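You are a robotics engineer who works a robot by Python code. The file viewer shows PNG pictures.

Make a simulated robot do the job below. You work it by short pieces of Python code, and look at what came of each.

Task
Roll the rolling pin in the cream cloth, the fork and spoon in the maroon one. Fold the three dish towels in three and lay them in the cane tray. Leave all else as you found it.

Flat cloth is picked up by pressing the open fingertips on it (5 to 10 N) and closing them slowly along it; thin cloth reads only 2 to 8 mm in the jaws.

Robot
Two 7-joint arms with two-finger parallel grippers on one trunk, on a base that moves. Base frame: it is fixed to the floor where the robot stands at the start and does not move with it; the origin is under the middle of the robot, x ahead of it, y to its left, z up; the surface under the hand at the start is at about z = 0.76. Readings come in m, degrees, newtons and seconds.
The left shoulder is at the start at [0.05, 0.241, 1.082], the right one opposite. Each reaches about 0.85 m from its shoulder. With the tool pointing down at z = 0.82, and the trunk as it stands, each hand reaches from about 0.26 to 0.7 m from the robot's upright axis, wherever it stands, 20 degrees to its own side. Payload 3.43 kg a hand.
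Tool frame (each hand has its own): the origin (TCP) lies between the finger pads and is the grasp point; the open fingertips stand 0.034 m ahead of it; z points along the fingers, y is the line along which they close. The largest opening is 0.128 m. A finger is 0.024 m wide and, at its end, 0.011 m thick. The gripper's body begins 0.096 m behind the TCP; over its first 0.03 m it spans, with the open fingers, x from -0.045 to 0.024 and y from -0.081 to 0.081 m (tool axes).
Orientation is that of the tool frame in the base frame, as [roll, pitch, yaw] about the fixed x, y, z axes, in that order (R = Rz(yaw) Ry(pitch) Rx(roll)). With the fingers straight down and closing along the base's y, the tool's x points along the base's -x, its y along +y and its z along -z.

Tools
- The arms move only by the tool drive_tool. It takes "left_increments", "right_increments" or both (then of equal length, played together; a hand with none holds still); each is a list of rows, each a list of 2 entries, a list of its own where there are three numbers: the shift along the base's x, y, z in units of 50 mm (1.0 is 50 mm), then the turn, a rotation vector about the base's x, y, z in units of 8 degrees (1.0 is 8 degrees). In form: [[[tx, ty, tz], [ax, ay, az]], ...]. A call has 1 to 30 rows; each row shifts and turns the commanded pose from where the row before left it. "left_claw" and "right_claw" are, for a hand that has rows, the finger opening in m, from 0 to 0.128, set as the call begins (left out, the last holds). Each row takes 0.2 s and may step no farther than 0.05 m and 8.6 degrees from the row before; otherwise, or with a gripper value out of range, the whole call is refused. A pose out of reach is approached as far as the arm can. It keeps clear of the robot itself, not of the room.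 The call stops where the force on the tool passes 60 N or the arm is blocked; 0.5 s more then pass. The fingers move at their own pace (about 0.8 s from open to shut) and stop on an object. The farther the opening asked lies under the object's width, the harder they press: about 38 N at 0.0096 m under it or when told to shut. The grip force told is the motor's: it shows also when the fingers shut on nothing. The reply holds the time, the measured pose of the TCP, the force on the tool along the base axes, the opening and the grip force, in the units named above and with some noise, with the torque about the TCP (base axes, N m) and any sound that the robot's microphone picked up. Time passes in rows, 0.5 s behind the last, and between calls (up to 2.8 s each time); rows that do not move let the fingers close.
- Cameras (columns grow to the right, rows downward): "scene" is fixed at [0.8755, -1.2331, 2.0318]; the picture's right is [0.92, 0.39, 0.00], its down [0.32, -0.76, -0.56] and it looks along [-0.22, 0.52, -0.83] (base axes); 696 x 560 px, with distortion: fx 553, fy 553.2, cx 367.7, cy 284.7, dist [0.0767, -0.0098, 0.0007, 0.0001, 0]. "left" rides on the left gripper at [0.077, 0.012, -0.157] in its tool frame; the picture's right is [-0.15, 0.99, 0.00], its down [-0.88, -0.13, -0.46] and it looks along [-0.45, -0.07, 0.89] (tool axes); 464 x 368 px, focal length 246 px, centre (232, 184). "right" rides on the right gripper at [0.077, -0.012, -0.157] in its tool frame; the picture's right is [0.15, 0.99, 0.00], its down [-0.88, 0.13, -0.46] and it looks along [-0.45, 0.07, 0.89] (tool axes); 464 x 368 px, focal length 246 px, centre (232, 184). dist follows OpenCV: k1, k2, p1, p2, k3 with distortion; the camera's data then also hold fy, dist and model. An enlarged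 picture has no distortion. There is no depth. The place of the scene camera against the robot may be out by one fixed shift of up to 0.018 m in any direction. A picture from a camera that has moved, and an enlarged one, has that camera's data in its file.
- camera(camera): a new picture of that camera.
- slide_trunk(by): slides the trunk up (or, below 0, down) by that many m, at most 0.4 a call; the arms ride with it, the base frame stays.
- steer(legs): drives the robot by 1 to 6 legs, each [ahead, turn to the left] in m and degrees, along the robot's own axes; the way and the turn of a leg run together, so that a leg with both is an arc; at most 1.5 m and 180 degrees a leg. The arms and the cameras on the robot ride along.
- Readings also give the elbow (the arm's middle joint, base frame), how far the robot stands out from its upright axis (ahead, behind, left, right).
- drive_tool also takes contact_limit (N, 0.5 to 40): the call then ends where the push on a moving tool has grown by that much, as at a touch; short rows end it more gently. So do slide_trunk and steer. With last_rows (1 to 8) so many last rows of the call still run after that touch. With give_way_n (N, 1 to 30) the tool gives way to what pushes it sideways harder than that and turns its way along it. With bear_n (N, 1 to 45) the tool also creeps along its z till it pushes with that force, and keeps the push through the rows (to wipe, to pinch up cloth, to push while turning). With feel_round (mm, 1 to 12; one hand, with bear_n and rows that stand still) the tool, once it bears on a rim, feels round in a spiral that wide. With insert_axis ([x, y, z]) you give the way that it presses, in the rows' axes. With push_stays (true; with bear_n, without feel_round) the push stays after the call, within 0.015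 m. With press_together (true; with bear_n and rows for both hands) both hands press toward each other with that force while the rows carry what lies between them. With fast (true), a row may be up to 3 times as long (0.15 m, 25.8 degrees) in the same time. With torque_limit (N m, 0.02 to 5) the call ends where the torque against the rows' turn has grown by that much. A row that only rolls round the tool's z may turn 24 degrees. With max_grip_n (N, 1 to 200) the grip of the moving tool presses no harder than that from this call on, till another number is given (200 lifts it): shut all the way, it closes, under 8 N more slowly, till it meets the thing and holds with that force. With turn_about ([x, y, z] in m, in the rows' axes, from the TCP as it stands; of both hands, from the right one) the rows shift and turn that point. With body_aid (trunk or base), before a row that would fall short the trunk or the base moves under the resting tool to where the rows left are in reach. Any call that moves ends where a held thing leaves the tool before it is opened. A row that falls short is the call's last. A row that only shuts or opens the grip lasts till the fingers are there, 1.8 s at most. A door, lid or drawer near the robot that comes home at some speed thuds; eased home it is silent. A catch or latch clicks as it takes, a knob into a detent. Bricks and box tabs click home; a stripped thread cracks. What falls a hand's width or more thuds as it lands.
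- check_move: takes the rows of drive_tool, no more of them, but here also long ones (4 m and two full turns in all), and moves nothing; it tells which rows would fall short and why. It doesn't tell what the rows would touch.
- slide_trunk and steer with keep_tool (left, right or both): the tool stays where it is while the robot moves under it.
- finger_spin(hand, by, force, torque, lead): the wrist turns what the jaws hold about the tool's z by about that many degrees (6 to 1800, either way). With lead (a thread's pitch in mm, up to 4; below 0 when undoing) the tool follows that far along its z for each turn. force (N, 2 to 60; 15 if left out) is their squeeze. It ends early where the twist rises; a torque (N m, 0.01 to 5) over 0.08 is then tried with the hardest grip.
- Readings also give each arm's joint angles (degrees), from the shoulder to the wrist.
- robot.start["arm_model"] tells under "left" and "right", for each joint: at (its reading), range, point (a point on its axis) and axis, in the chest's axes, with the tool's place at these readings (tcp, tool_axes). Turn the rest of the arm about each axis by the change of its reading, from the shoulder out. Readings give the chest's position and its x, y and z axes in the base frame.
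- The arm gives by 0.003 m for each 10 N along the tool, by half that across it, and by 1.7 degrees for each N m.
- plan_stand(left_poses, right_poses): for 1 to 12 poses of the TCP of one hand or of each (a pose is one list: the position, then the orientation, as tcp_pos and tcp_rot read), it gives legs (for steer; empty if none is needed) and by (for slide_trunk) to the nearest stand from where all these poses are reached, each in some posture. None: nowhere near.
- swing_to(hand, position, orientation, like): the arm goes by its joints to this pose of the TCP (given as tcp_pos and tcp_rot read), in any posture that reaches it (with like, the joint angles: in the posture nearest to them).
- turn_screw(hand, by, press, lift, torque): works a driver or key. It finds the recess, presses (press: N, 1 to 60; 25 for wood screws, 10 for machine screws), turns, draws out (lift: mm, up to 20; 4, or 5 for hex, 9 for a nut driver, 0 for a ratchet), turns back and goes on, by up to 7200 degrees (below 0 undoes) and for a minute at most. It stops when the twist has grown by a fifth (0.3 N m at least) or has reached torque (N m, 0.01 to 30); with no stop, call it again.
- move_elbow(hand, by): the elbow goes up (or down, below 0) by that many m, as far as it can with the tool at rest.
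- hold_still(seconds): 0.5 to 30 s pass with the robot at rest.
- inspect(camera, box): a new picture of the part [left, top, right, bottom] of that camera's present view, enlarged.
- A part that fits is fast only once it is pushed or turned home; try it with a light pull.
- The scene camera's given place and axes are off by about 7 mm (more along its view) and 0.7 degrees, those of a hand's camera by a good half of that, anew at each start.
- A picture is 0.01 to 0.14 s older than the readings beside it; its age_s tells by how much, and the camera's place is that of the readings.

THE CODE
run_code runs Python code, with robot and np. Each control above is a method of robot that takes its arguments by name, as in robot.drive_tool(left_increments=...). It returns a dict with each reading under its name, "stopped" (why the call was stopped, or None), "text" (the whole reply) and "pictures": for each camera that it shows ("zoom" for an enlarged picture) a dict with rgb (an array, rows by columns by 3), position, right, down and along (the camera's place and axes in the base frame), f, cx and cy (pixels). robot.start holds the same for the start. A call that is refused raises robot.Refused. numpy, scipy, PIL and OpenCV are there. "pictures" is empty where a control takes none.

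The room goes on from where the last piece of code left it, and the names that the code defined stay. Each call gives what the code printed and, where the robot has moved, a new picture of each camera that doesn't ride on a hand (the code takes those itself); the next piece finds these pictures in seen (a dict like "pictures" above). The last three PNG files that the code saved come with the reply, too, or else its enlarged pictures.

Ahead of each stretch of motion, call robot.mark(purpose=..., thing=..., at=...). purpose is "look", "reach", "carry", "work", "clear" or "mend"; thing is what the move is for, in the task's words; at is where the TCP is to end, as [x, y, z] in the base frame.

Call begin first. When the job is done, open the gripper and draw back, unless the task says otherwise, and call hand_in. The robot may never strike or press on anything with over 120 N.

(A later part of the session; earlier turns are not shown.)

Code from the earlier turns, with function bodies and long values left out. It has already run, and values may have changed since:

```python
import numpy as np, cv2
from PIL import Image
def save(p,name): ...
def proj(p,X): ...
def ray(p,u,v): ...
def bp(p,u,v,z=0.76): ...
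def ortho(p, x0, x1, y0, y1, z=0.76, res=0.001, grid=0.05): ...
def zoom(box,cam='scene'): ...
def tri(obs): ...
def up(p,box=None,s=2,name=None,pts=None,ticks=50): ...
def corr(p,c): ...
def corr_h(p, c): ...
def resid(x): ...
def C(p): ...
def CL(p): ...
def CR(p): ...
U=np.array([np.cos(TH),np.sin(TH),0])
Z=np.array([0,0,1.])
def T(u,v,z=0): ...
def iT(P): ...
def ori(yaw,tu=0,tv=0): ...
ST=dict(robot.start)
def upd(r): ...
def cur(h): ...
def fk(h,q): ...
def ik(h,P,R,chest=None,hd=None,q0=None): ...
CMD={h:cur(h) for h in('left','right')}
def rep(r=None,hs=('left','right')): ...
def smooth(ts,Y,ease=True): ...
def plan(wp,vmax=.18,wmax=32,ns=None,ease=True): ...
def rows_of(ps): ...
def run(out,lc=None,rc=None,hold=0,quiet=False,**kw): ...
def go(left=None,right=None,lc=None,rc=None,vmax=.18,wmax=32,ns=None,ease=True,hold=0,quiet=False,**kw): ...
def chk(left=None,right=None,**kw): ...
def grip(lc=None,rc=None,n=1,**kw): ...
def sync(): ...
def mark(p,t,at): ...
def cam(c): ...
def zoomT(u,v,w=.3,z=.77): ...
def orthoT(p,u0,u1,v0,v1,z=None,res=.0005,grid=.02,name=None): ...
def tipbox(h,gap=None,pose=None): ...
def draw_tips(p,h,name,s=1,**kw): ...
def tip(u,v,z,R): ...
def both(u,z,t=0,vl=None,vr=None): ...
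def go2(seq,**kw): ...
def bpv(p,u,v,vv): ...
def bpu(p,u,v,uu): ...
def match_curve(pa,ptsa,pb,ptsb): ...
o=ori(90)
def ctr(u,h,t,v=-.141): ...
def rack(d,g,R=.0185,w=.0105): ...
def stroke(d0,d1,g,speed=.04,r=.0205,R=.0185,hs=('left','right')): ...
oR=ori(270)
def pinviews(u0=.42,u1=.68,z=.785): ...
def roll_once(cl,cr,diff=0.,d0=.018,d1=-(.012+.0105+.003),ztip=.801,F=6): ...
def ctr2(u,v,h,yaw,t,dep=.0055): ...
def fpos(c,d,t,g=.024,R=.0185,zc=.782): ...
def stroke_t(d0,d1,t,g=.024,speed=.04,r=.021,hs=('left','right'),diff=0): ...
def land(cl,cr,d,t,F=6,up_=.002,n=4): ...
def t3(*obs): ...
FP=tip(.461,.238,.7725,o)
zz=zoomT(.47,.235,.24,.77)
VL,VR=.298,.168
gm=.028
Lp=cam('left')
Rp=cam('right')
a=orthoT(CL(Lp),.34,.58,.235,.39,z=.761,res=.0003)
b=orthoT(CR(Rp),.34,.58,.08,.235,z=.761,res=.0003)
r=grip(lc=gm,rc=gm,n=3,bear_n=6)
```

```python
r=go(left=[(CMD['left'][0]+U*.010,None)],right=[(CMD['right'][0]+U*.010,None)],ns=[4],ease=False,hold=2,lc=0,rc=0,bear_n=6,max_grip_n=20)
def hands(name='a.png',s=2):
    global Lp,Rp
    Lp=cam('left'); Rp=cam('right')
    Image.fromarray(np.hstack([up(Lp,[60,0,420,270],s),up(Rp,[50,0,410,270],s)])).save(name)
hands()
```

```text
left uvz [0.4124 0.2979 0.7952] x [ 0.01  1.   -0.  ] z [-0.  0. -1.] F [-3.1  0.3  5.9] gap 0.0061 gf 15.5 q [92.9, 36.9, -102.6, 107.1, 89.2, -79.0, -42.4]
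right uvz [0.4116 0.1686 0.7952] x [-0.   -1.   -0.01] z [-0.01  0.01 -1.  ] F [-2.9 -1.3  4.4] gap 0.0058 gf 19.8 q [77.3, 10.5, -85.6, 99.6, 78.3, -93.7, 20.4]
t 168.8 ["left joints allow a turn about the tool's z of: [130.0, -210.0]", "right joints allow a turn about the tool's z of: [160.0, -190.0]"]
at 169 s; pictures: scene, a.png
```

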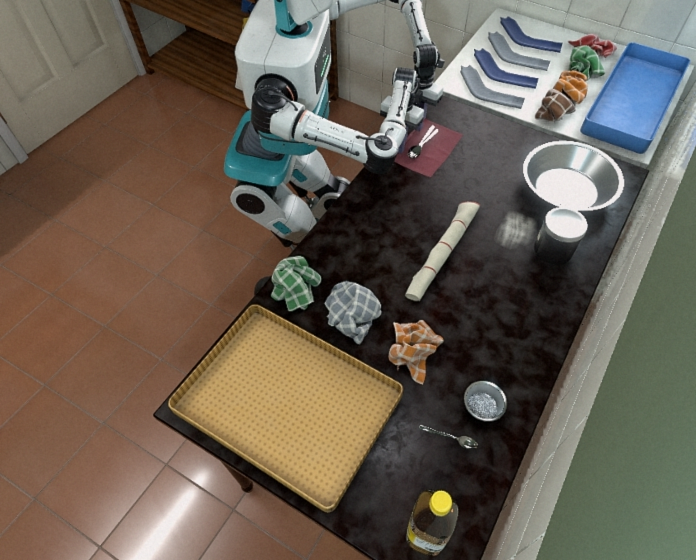

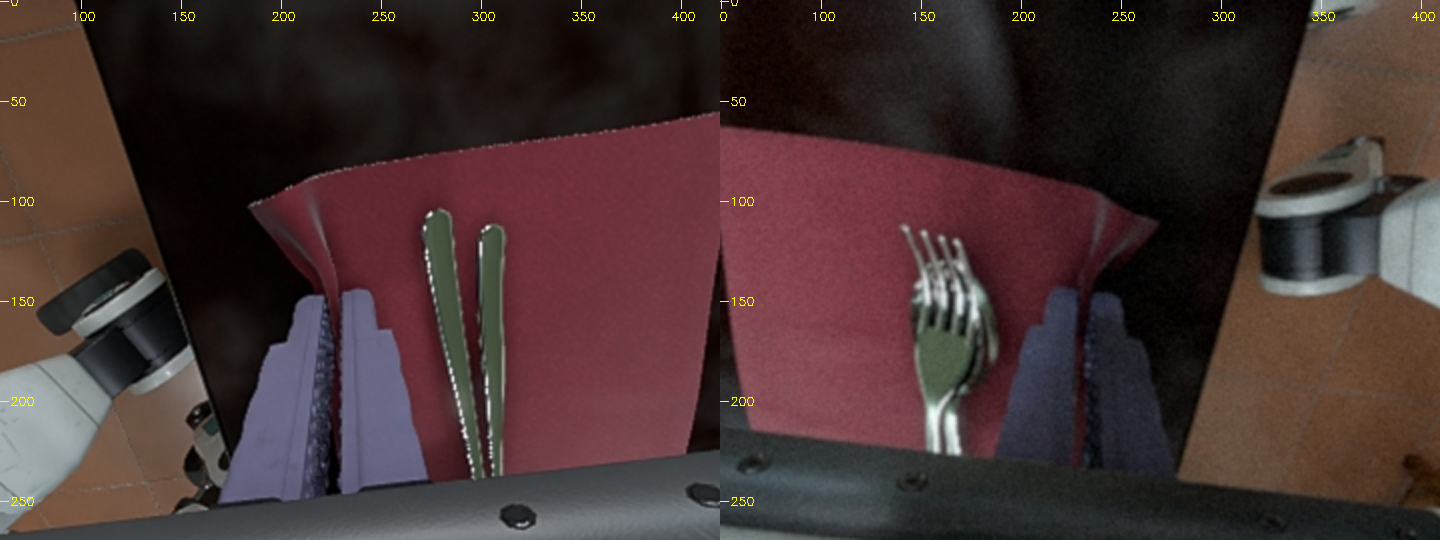

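```python
def go3(seq,**kw):
    """rows of (u, z_left, z_right, tilt)"""
    return go(left=[(tip(u,VL,zl,ori(90,t)),ori(90,t)) for u,zl,zr,t in seq],right=[(tip(u,VR,zr,ori(270,t)),ori(270,t)) for u,zl,zr,t in seq],**kw)
mark('work','maroon cloth',tip(.461,VR,.786,oR))
for h in CMD: CMD[h]=(CMD[h][0]-Z*.0018,CMD[h][1])
go3([(.421,.781,.782,0),(.441,.791,.794,-5),(.462,.778,.787,-10)],vmax=.05)
hands()
zz=zoomT(.47,.235,.3,.77); save(zz,'b.png')
```

```text
left uvz [0.4677 0.2982 0.8107] x [ 0.01  1.   -0.  ] z [-0.17 -0.   -0.99] F [-0.4 -0.6 -1.2] gap 0.005 gf 19.3 q [92.2, 23.7, -100.0, 82.0, 99.1, -89.1, -55.0]
right uvz [0.4685 0.1681 0.8199] x [-0.   -1.   -0.01] z [-0.17  0.01 -0.99] F [-1.9  1.2  0. ] gap 0.0058 gf 19.4 q [78.2, 12.8, -79.4, 85.3, 87.6, -96.0, 4.0]
t 170.9 ["left joints allow a turn about the tool's z of: [110.0, -230.0]", "right joints allow a turn about the tool's z of: [170.0, -170.0]"]
at 171 s; pictures: scene, a.png, b.png
```

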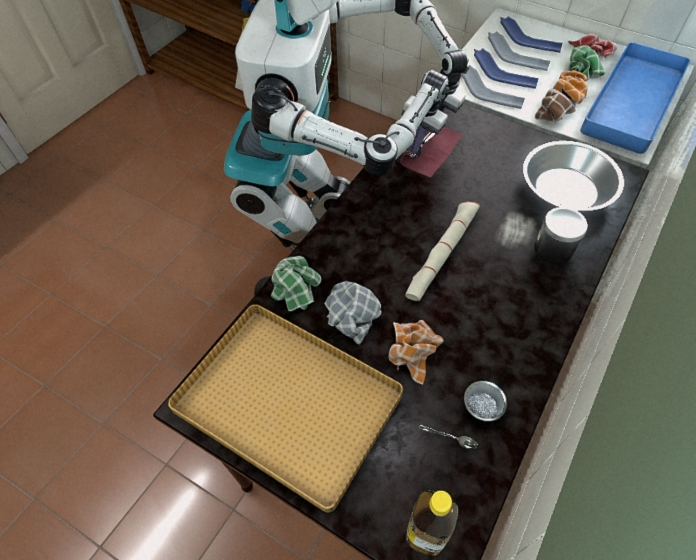

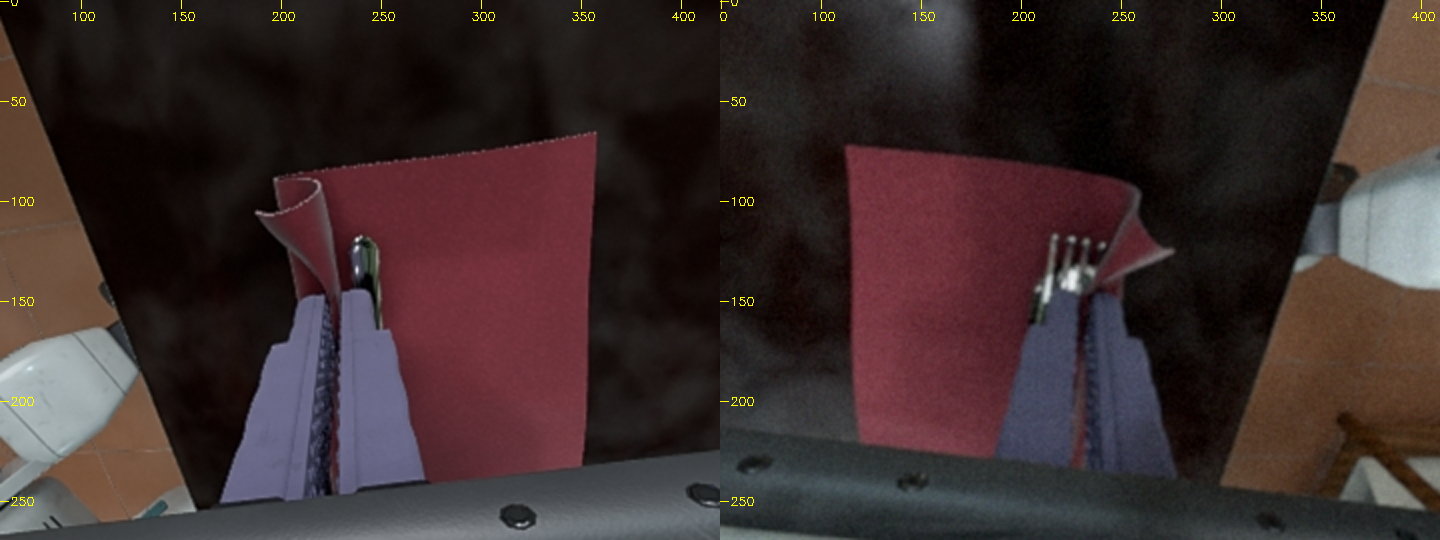

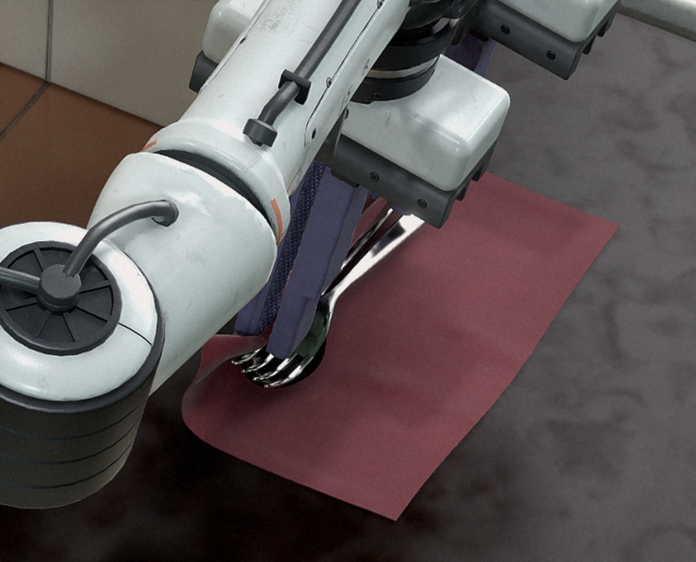

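```python
print('tines',[iT(bp(CR(Rp),x,y,.787)) for x,y in[(216,117),(241,121)]],'handles',[iT(bp(CL(Lp),x,y,.764)) for x,y in[(236,120),(249,126)]])
print('far edge',iT(bp(CL(Lp),357,66,.761)),iT(bp(CR(Rp),112,72,.761)),iT(bp(C(zz),398,520,.761)),iT(bp(C(zz),619,226,.761)))
zz2=zoomT(.46,.15,.12,.775); up(zz2,name='a.png',s=2)
print('tines tri',t3((C(zz),268,385),(CR(Rp),216,117)),'corner',t3((C(zz),203,337),(CR(Rp),276,125)))
ch=np.array(ST['chest position'])
for dz in (0,.14):
  for h,yaw in(('left',90),('right',270)):
    ok=[t for t in range(-75,80,5) if ik(h,tip(.48,.235,.775,ori(yaw,t)),ori(yaw,t),ch+Z*dz,14.3)[1]<1]
    print(dz,h,min(ok),max(ok))
```

```text
tines [array([0.4777, 0.1351, 0.787 ]), array([0.4579, 0.1361, 0.787 ])] handles [array([0.4684, 0.328 , 0.764 ]), array([0.4783, 0.322 , 0.764 ])]
far edge [0.5579 0.3548 0.761 ] [0.5554 0.1164 0.761 ] [0.5594 0.1148 0.761 ] [0.5587 0.3515 0.761 ]
tines tri (array([0.4779, 0.1349, 0.7882]), np.float64(0.0001)) corner (array([0.44  , 0.1323, 0.8041]), np.float64(0.004))
0 left -30 75
0 right -30 60
0.14 left -25 75
0.14 right -20 70
at 171 s; pictures: a.png
```

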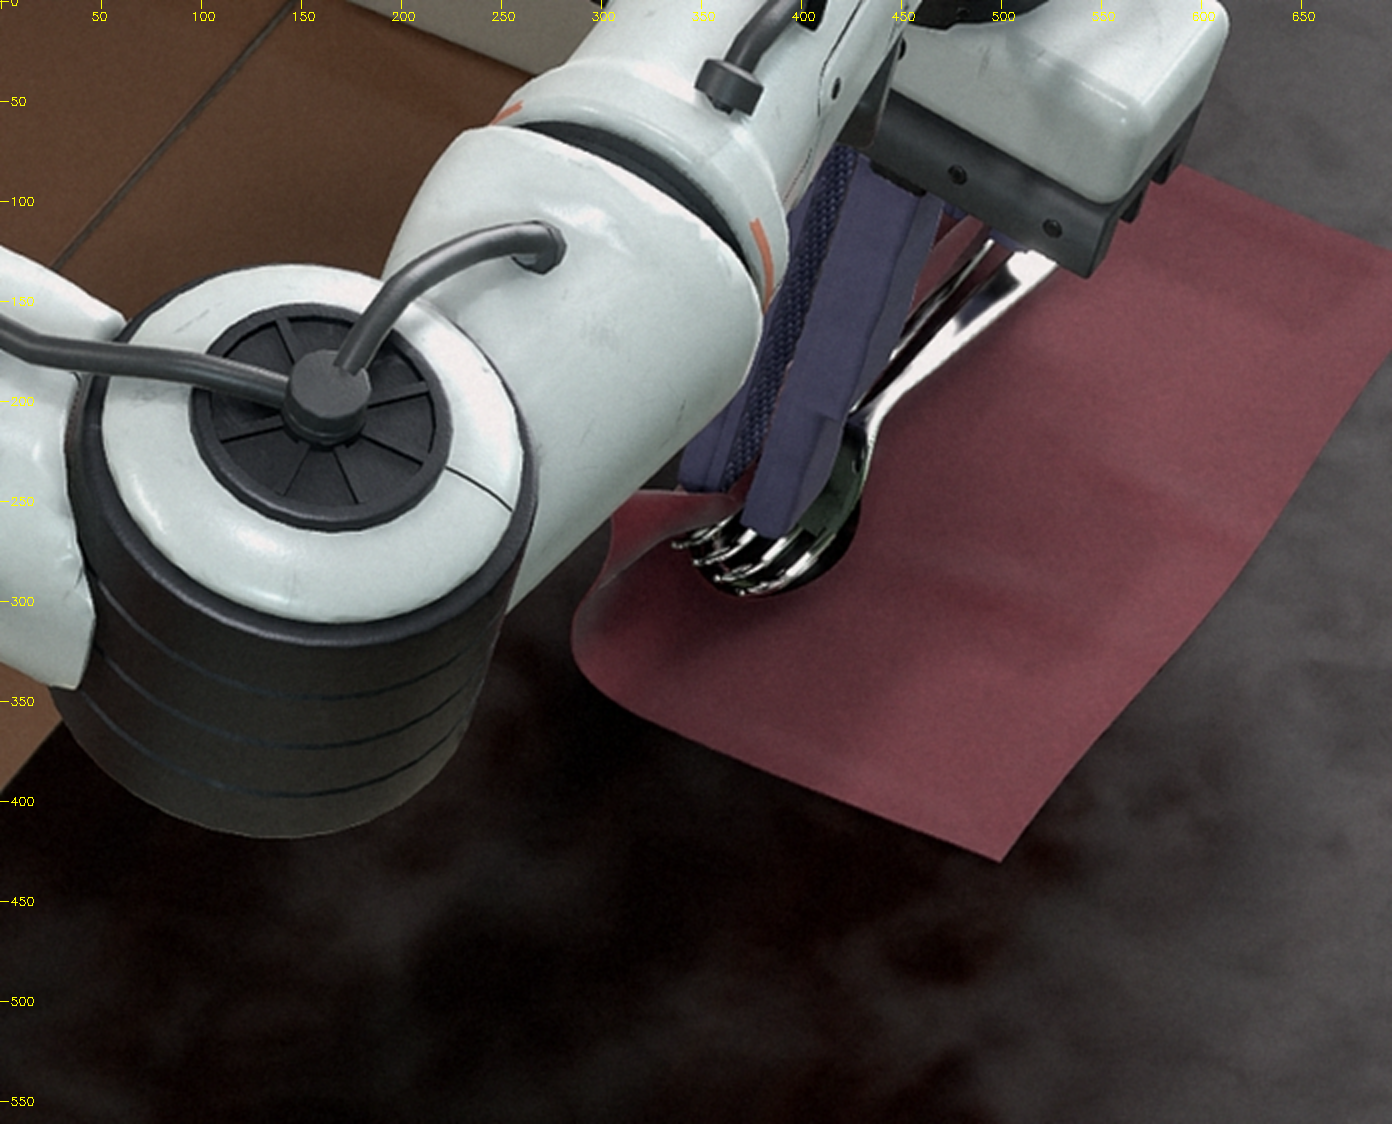

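```python
sync()
chk(left=[(tip(.476,VL,.776,ori(90,-24)),ori(90,-24))],right=[(tip(.474,VR,.788,ori(270,-24)),ori(270,-24))])
go(left=[(tip(.477,VL,.776,ori(90,-24)),ori(90,-24))],right=[(tip(.474,VR,.788,ori(270,-24)),ori(270,-24))],wmax=15)
hands()
zz=zoomT(.47,.235,.3,.77); save(zz,'b.png')
```

```text
3 rows: every row is in reach
left uvz [0.4911 0.2985 0.8073] x [-0.  1.  0.] z [-0.4  -0.   -0.91] F [-0.7 -2.1 -1.7] gap 0.005 gf 19.5 q [88.8, 8.1, -100.8, 51.6, 104.5, -103.0, -68.5]
right uvz [0.4883 0.1679 0.8191] x [-0. -1. -0.] z [-0.41  0.   -0.91] F [ 0.8  1.3 -0.2] gap 0.0058 gf 19.9 q [76.1, 10.1, -75.4, 67.5, 96.7, -100.5, -9.7]
t 172.9 ["left joints allow a turn about the tool's z of: [100.0, -250.0]", "right joints allow a turn about the tool's z of: [180.0, -150.0]"]
at 173 s; pictures: scene, a.png, b.png
```

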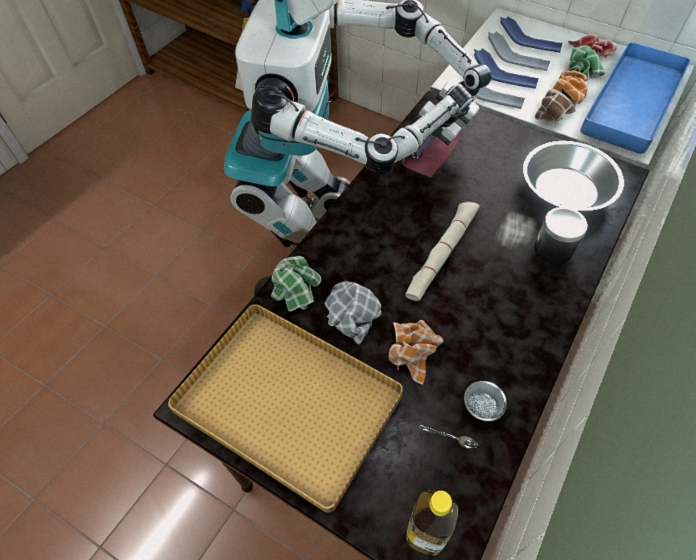

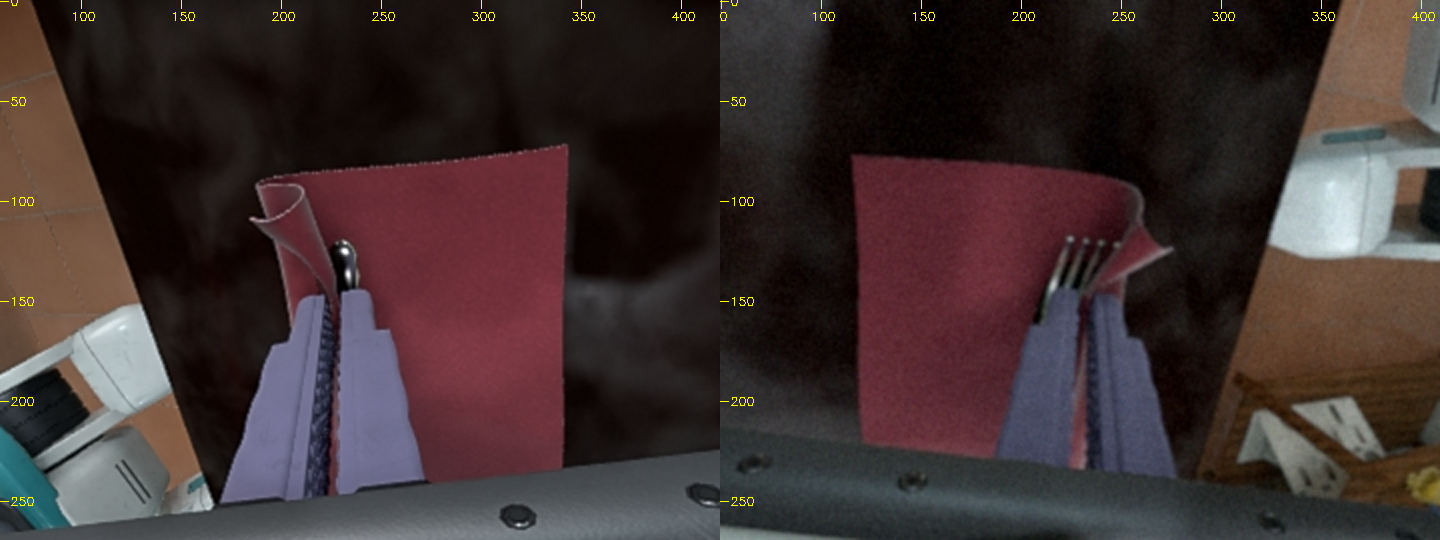

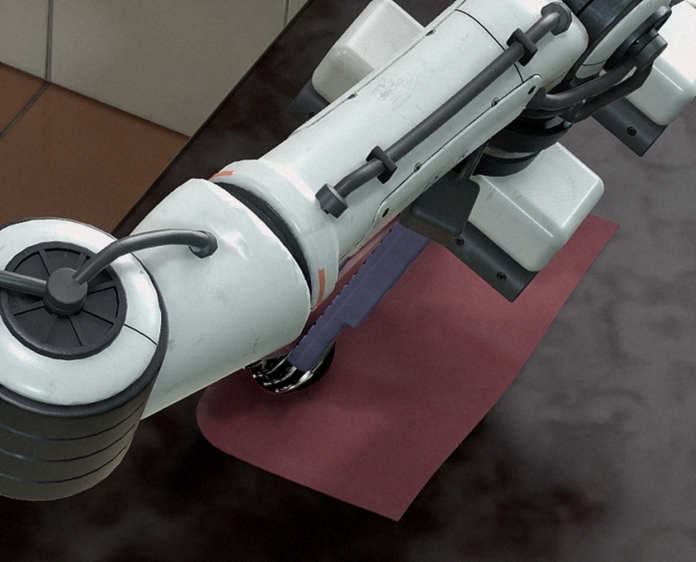

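```python
t=-18
go(left=[(tip(.486,VL,.776,ori(90,t)),ori(90,t))],right=[(tip(.483,VR,.787,ori(270,t)),ori(270,t))],ns=[4],lc=.026,rc=.026,max_grip_n=200)
hands()
zz=zoomT(.47,.235,.3,.77); save(zz,'b.png')
```

```text
left uvz [0.4977 0.2986 0.8077] x [-0.    1.    0.01] z [-0.31  0.   -0.95] F [-0.4  0.  -1.6] gap 0.0263 gf 0.0 q [90.7, 11.6, -101.6, 58.9, 104.0, -97.3, -65.3]
right uvz [0.4936 0.1676 0.8199] x [-0. -1.  0.] z [-0.32  0.   -0.95] F [-1.9 -0.2 -0.4] gap 0.0259 gf 0.1 q [77.3, 11.2, -76.5, 72.2, 93.1, -98.9, -6.5]
t 174.1 ["left joints allow a turn about the tool's z of: [100.0, -240.0]", "right joints allow a turn about the tool's z of: [170.0, -150.0]"]
at 174 s; pictures: scene, a.png, b.png
```

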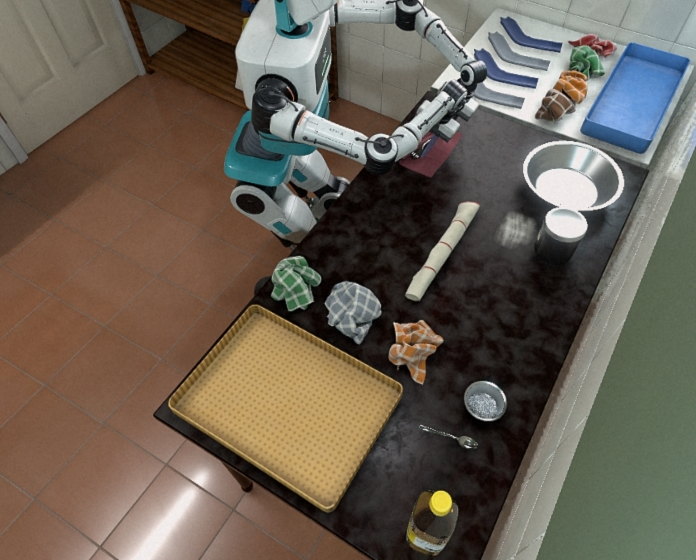

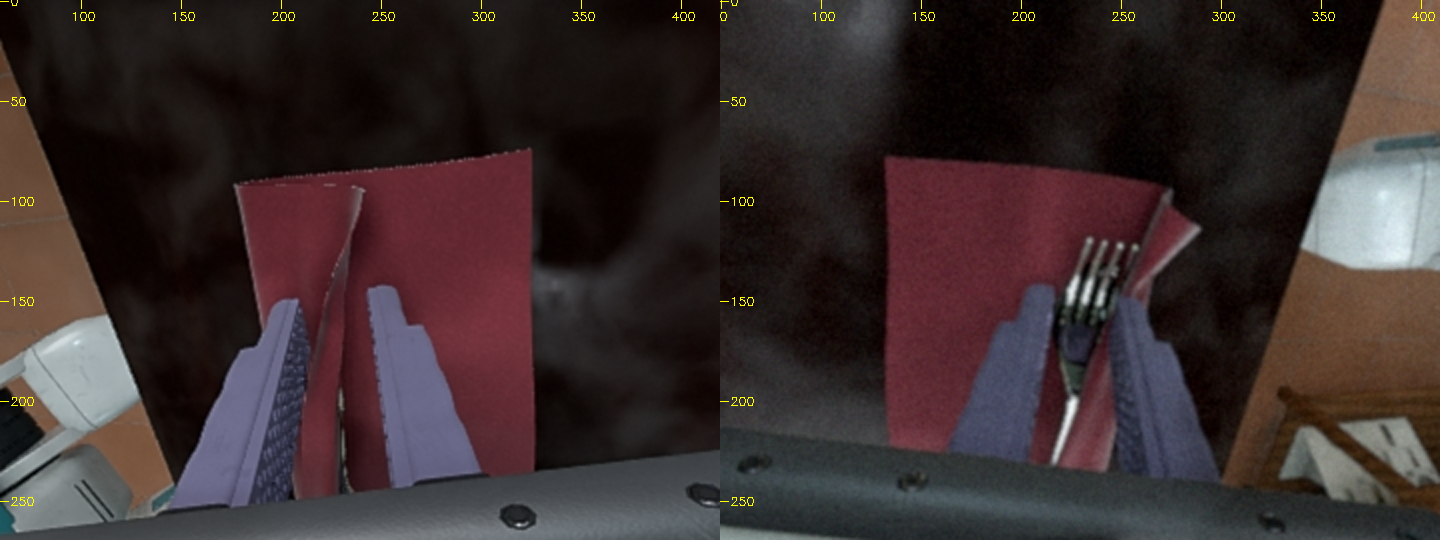

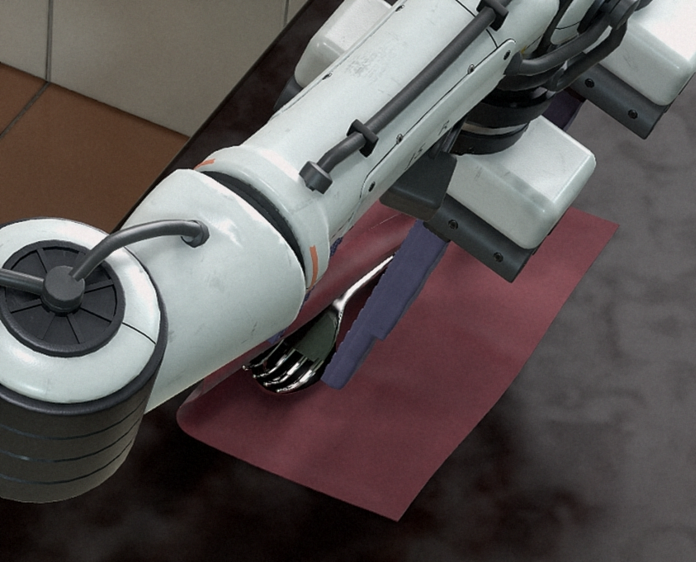

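```python
Lz=zoom([160,70,320,250],'left'); Rz=zoom([170,70,330,250],'right')
up(Lz,name='a.png',s=2); up(Rz,name='b.png',s=2)
print(Lz['rgb'].shape)
```

```text
(368, 464, 3)
at 174 s; pictures: a.png, b.png
```

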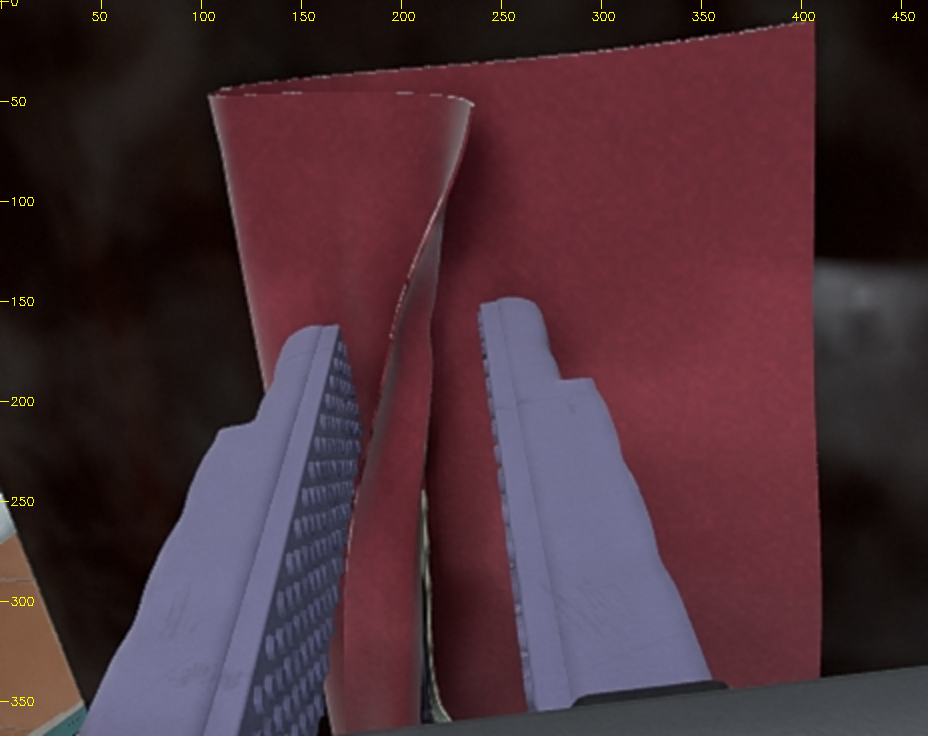

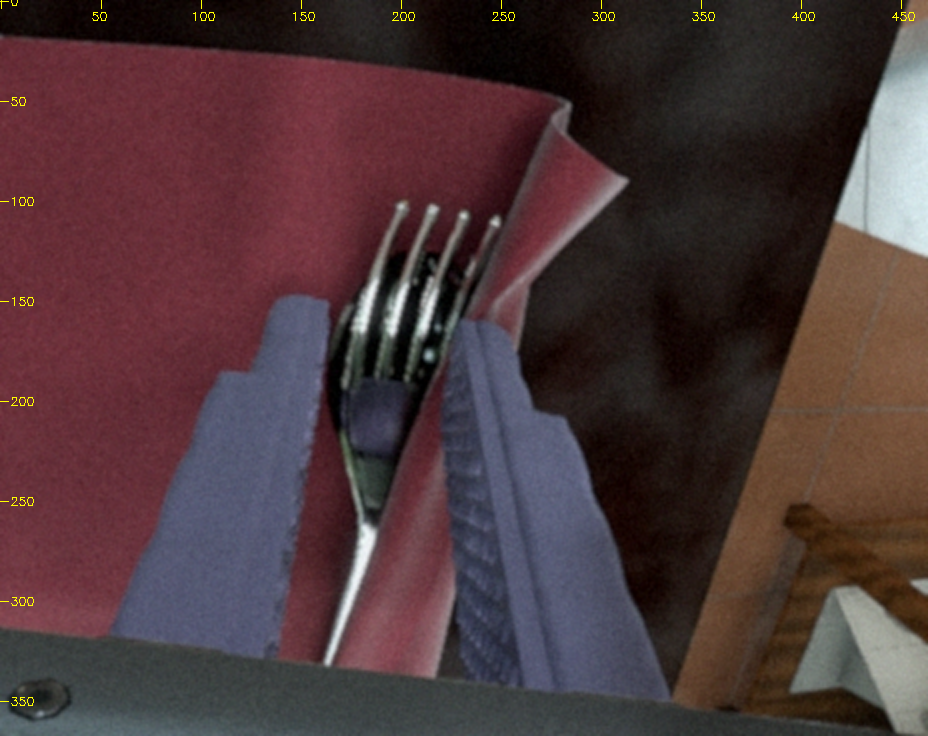

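```python
oLt=ori(90,-10)
go(left=[(tip(.484,VL,.7755,oLt),oLt)],right=[(tip(.487,VR,.815,ori(270,-8)),ori(270,-8))],ns=[4],quiet=True)
grip(lc=0,quiet=False)
hands()
```

```text
left uvz [0.4898 0.2982 0.8085] x [-0.01  1.    0.  ] z [-0.18 -0.   -0.98] F [-0.2 -0.1 -1.5] gap 0.0014 gf 38.0 q [92.1, 19.6, -100.7, 74.3, 100.1, -89.6, -58.0]
t 176.7 ["left joints allow a turn about the tool's z of: [110.0, -240.0]"]
at 177 s; pictures: scene, a.png
```

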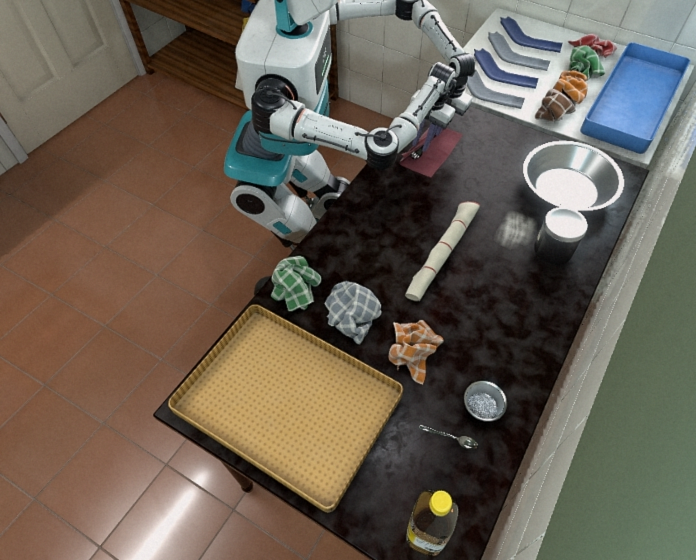

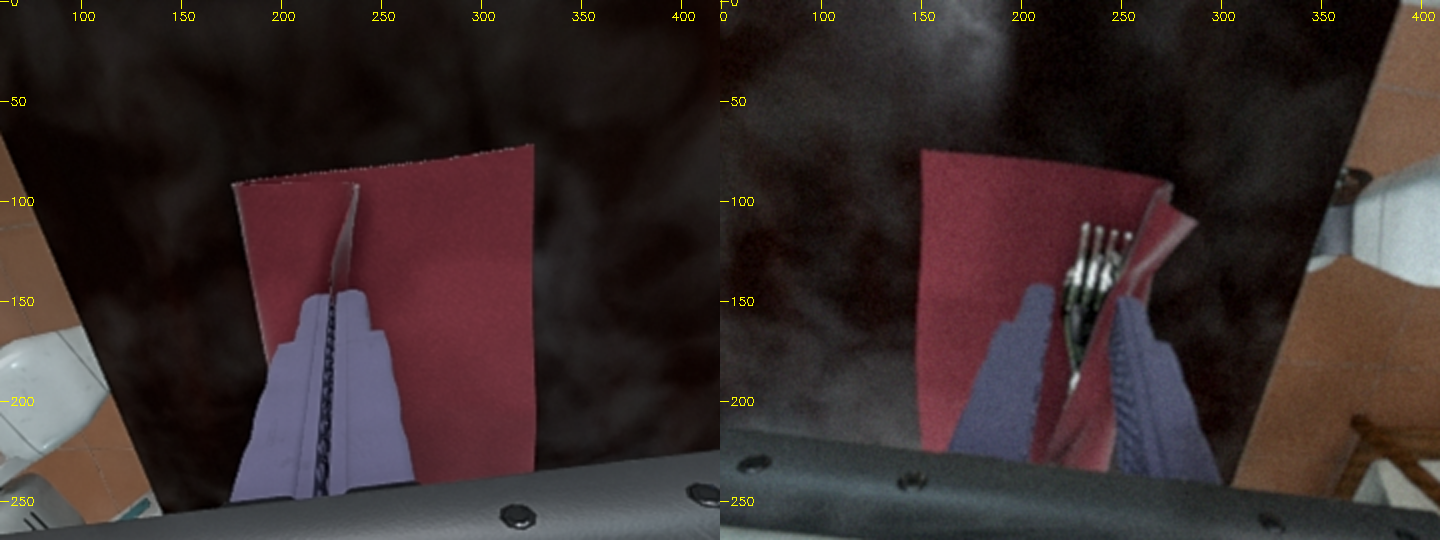

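```python
go(left=[(tip(.481,VL,.803,oLt),oLt)],vmax=.04)
hands()
zz=zoomT(.47,.2,.24,.78); up(zz,name='b.png',s=2);
```

```text
left uvz [0.4868 0.2985 0.8364] x [-0.01  1.   -0.  ] z [-0.18 -0.   -0.98] F [ 0.8  0.  -2.3] gap 0.0014 gf 37.8 q [94.4, 20.5, -98.9, 75.8, 101.4, -92.4, -57.3]
t 177.9 ["left joints allow a turn about the tool's z of: [110.0, -240.0]"]
at 178 s; pictures: scene, a.png, b.png
```

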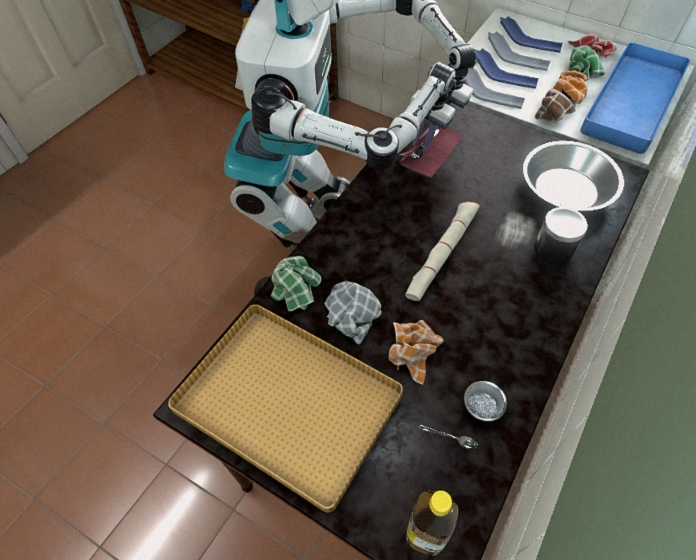

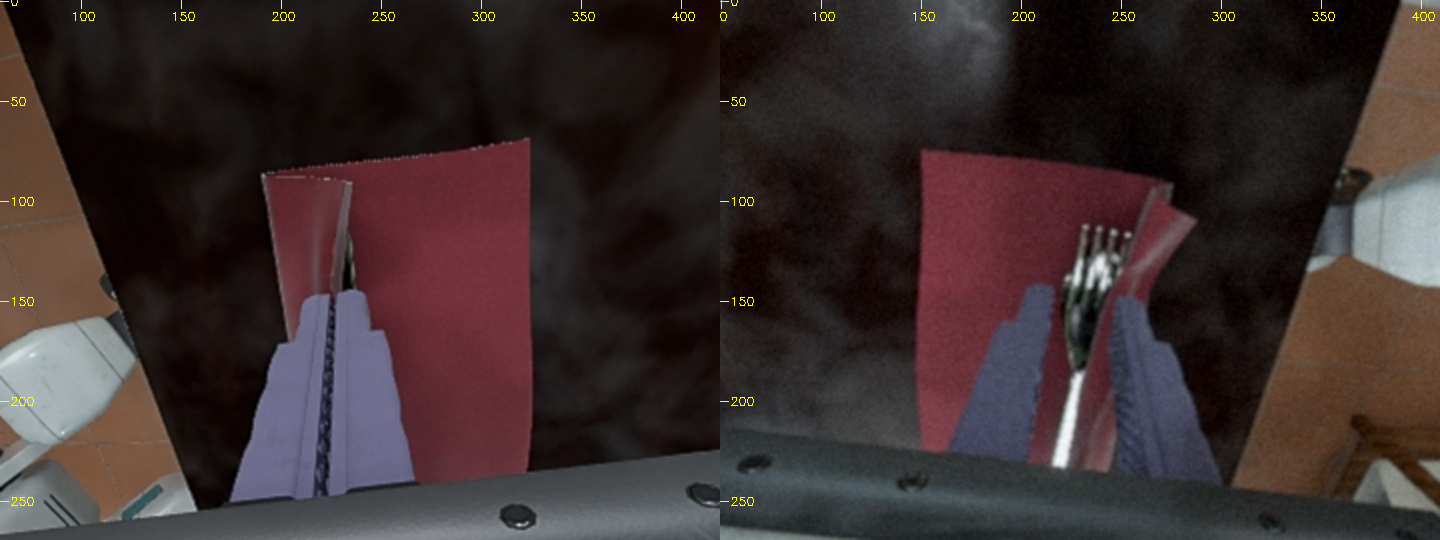

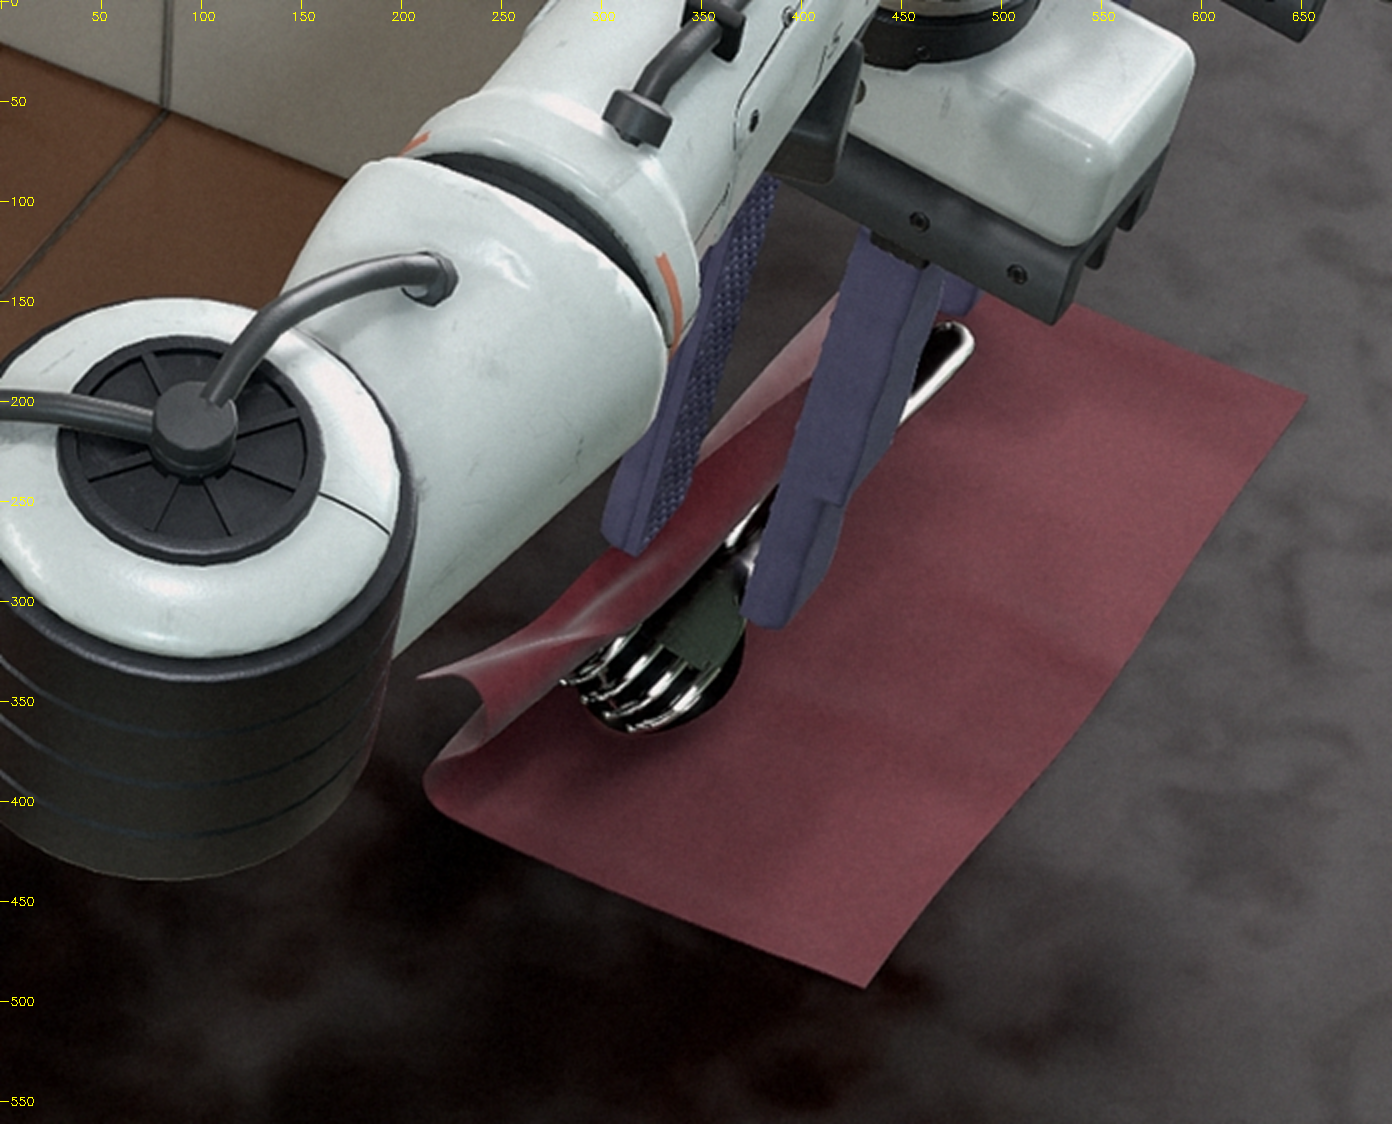

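```python
Rz=zoom([190,70,330,200],'right'); up(Rz,name='a.png',s=2)
print('corner',t3((C(zz),209,338),(CR(Rp),287.5,109)))
print('crease',t3((C(zz),244,365),(CR(Rp),270,100)))
print('tine near',t3((C(zz),281,341),(CR(Rp),253,117)),'tine far',t3((C(zz),312,362),(CR(Rp),231,113)))
match_curve(CR(Rp),[(287.5,109),(278,122),(268,135)],C(zz),[(209,338),(240,324),(270,305),(290,287),(305,272)])
```

```text
corner (array([0.4335, 0.1268, 0.7848]), np.float64(0.0005))
crease (array([0.4532, 0.1216, 0.7832]), np.float64(0.0015))
tine near (array([0.4661, 0.1361, 0.7916]), np.float64(0.0004)) tine far (array([0.4844, 0.1353, 0.788 ]), np.float64(0.0015))
(287.5, 109) [0.4352 0.1265 0.7875] 0.0
(278, 122) [0.4412 0.1389 0.7874] 0.0
(268, 135) [0.4506 0.1499 0.7948] 0.0
at 178 s; pictures: a.png
```

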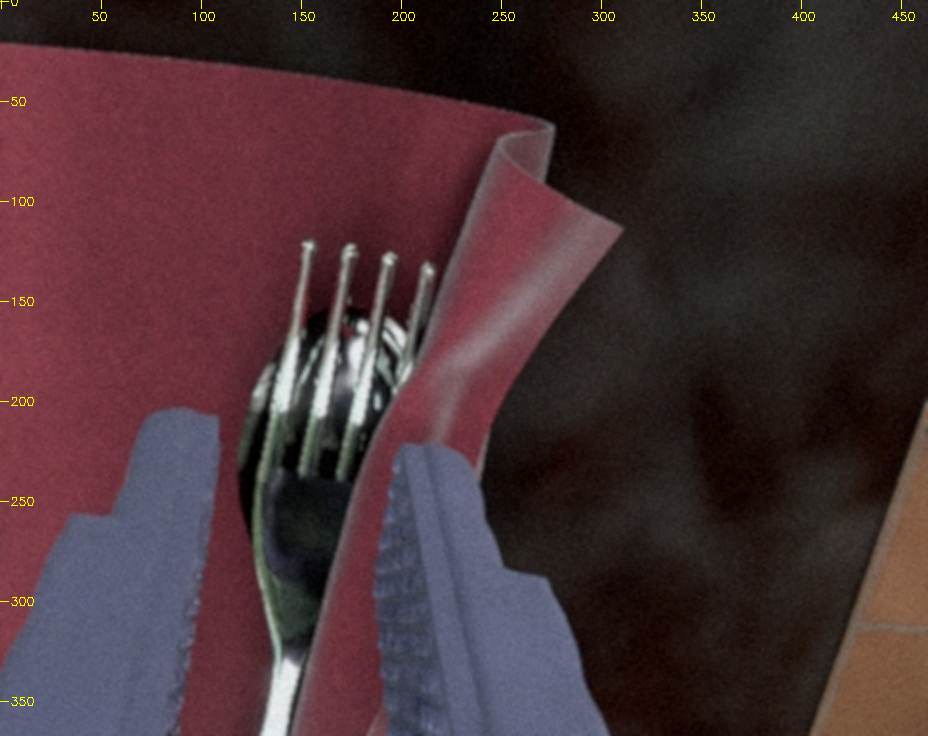

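```python
VR=.139
o45=ori(270,45)
W=[(tip(.455,.15,.822,ori(270,15)),ori(270,15)),(tip(.425,VR,.80,ori(270,40)),ori(270,40)),(tip(.435,VR,.788,o45),o45),(tip(.459,VR,.788,o45),o45)]
chk(right=W,ns=[4,4,2,4])
mark('reach','maroon cloth',W[-1][0])
go(right=W,ns=[4,4,2,4],rc=.024)
Rz=zoom([170,70,330,220],'right'); up(Rz,name='a.png',s=2)
zz=zoomT(.47,.2,.24,.78); save(zz,'b.png')
```

```text
14 rows: every row is in reach
right uvz [0.435  0.1389 0.8118] x [-0. -1.  0.] z [ 0.7  -0.   -0.71] F [-5.2  0.4 -0.6] gap 0.0259 gf 0.0 q [99.8, -6.6, -115.6, 115.6, 62.1, -99.0, 57.2]
t 181.2 ["right joints allow a turn about the tool's z of: [120.0, -130.0]"]
at 181 s; pictures: scene, a.png, b.png
```

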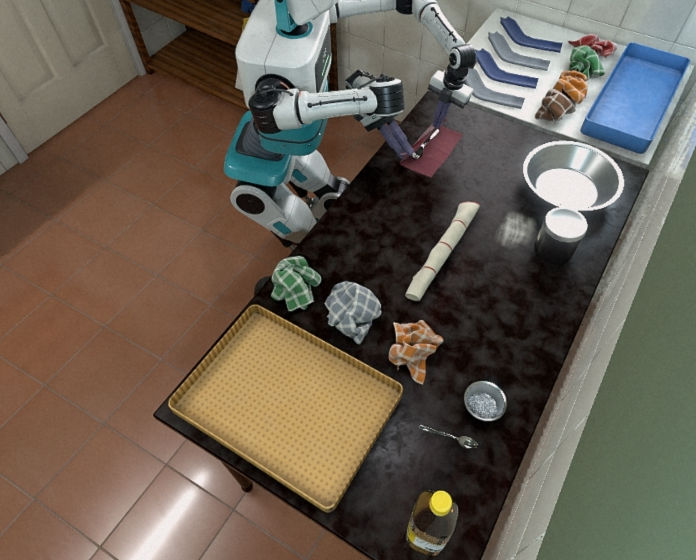

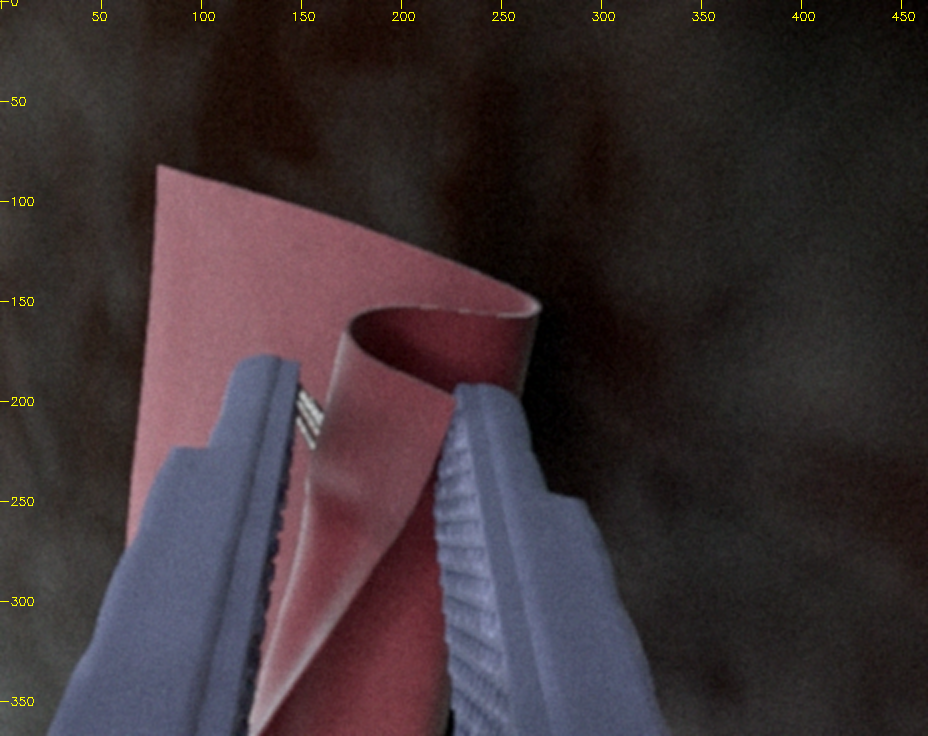

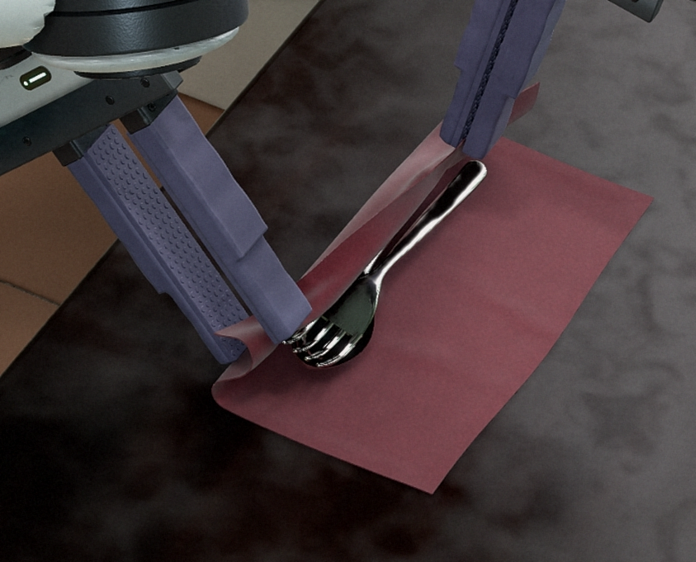

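```python
go(right=[(tip(.458,VR,.7835,o45),o45)],ns=[2],hold=2,rc=0)
Rz=zoom([170,70,330,220],'right'); up(Rz,name='a.png',s=2)
zz=zoomT(.47,.2,.24,.78); save(zz,'b.png')
```

```text
right uvz [0.4343 0.1389 0.8081] x [-0. -1.  0.] z [ 0.7  -0.   -0.71] F [-3.6 -0.1 -0.9] gap 0.0018 gf 37.7 q [99.4, -6.9, -116.1, 115.4, 61.7, -99.0, 57.6]
t 182.1 ["right joints allow a turn about the tool's z of: [120.0, -120.0]"]
at 183 s; pictures: scene, a.png, b.png
```

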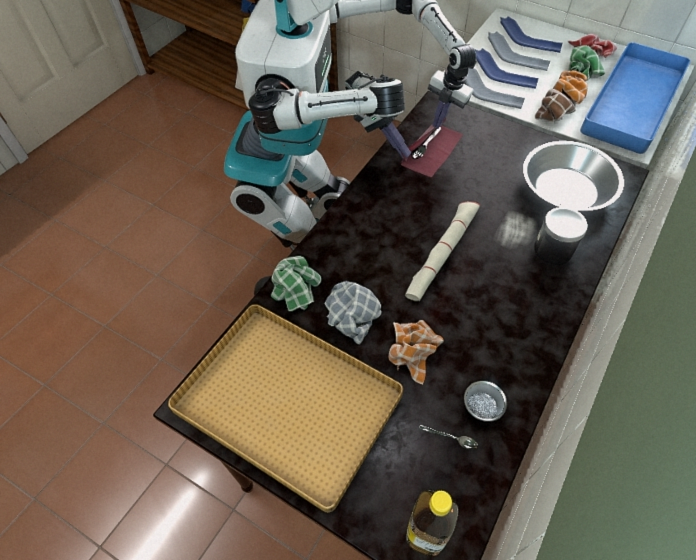

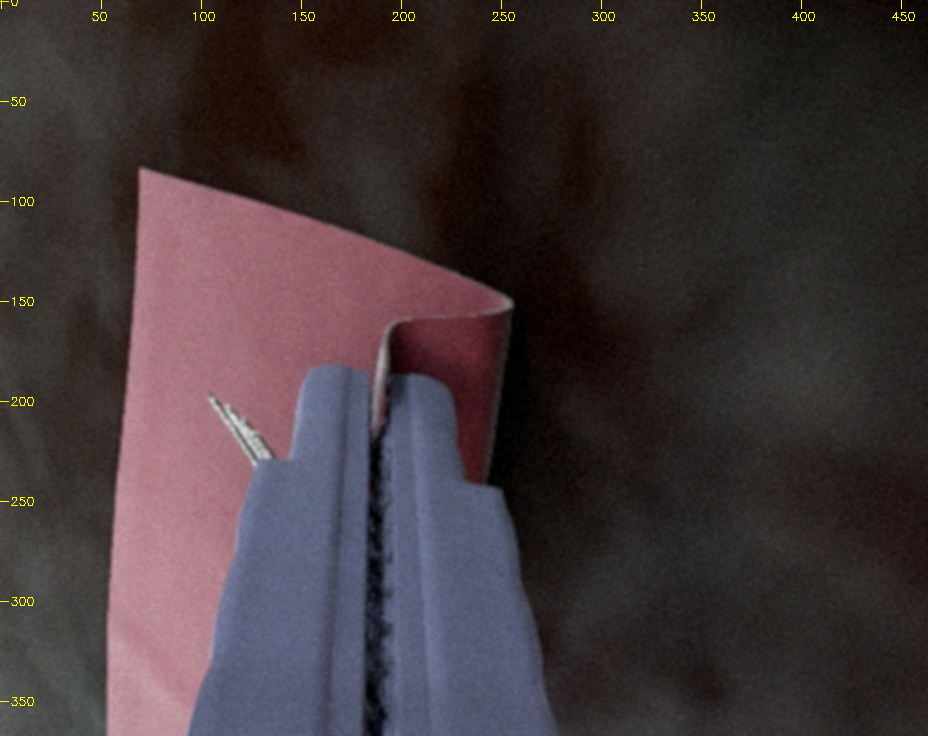

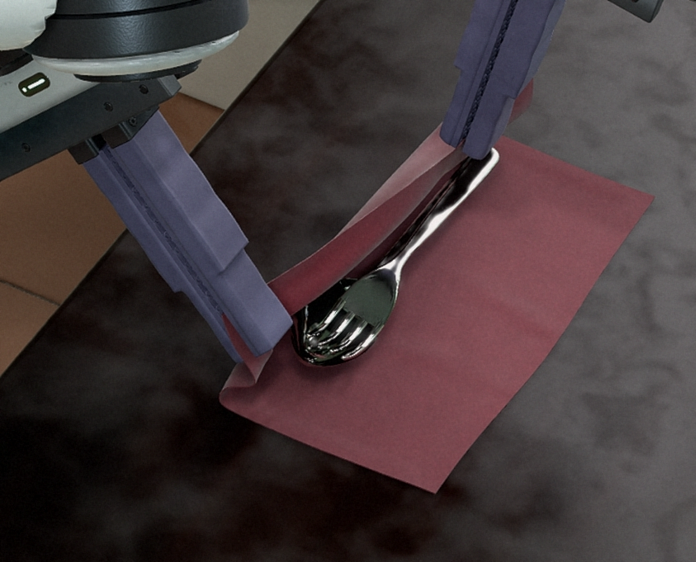

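```python
orthoT(C(zz),.42,.58,.09,.38,z=.772,name='a.png',res=.00025);
Lp=cam('left'); up(Lp,name='b.png');
```

```text
at 183 s; pictures: a.png, b.png
```

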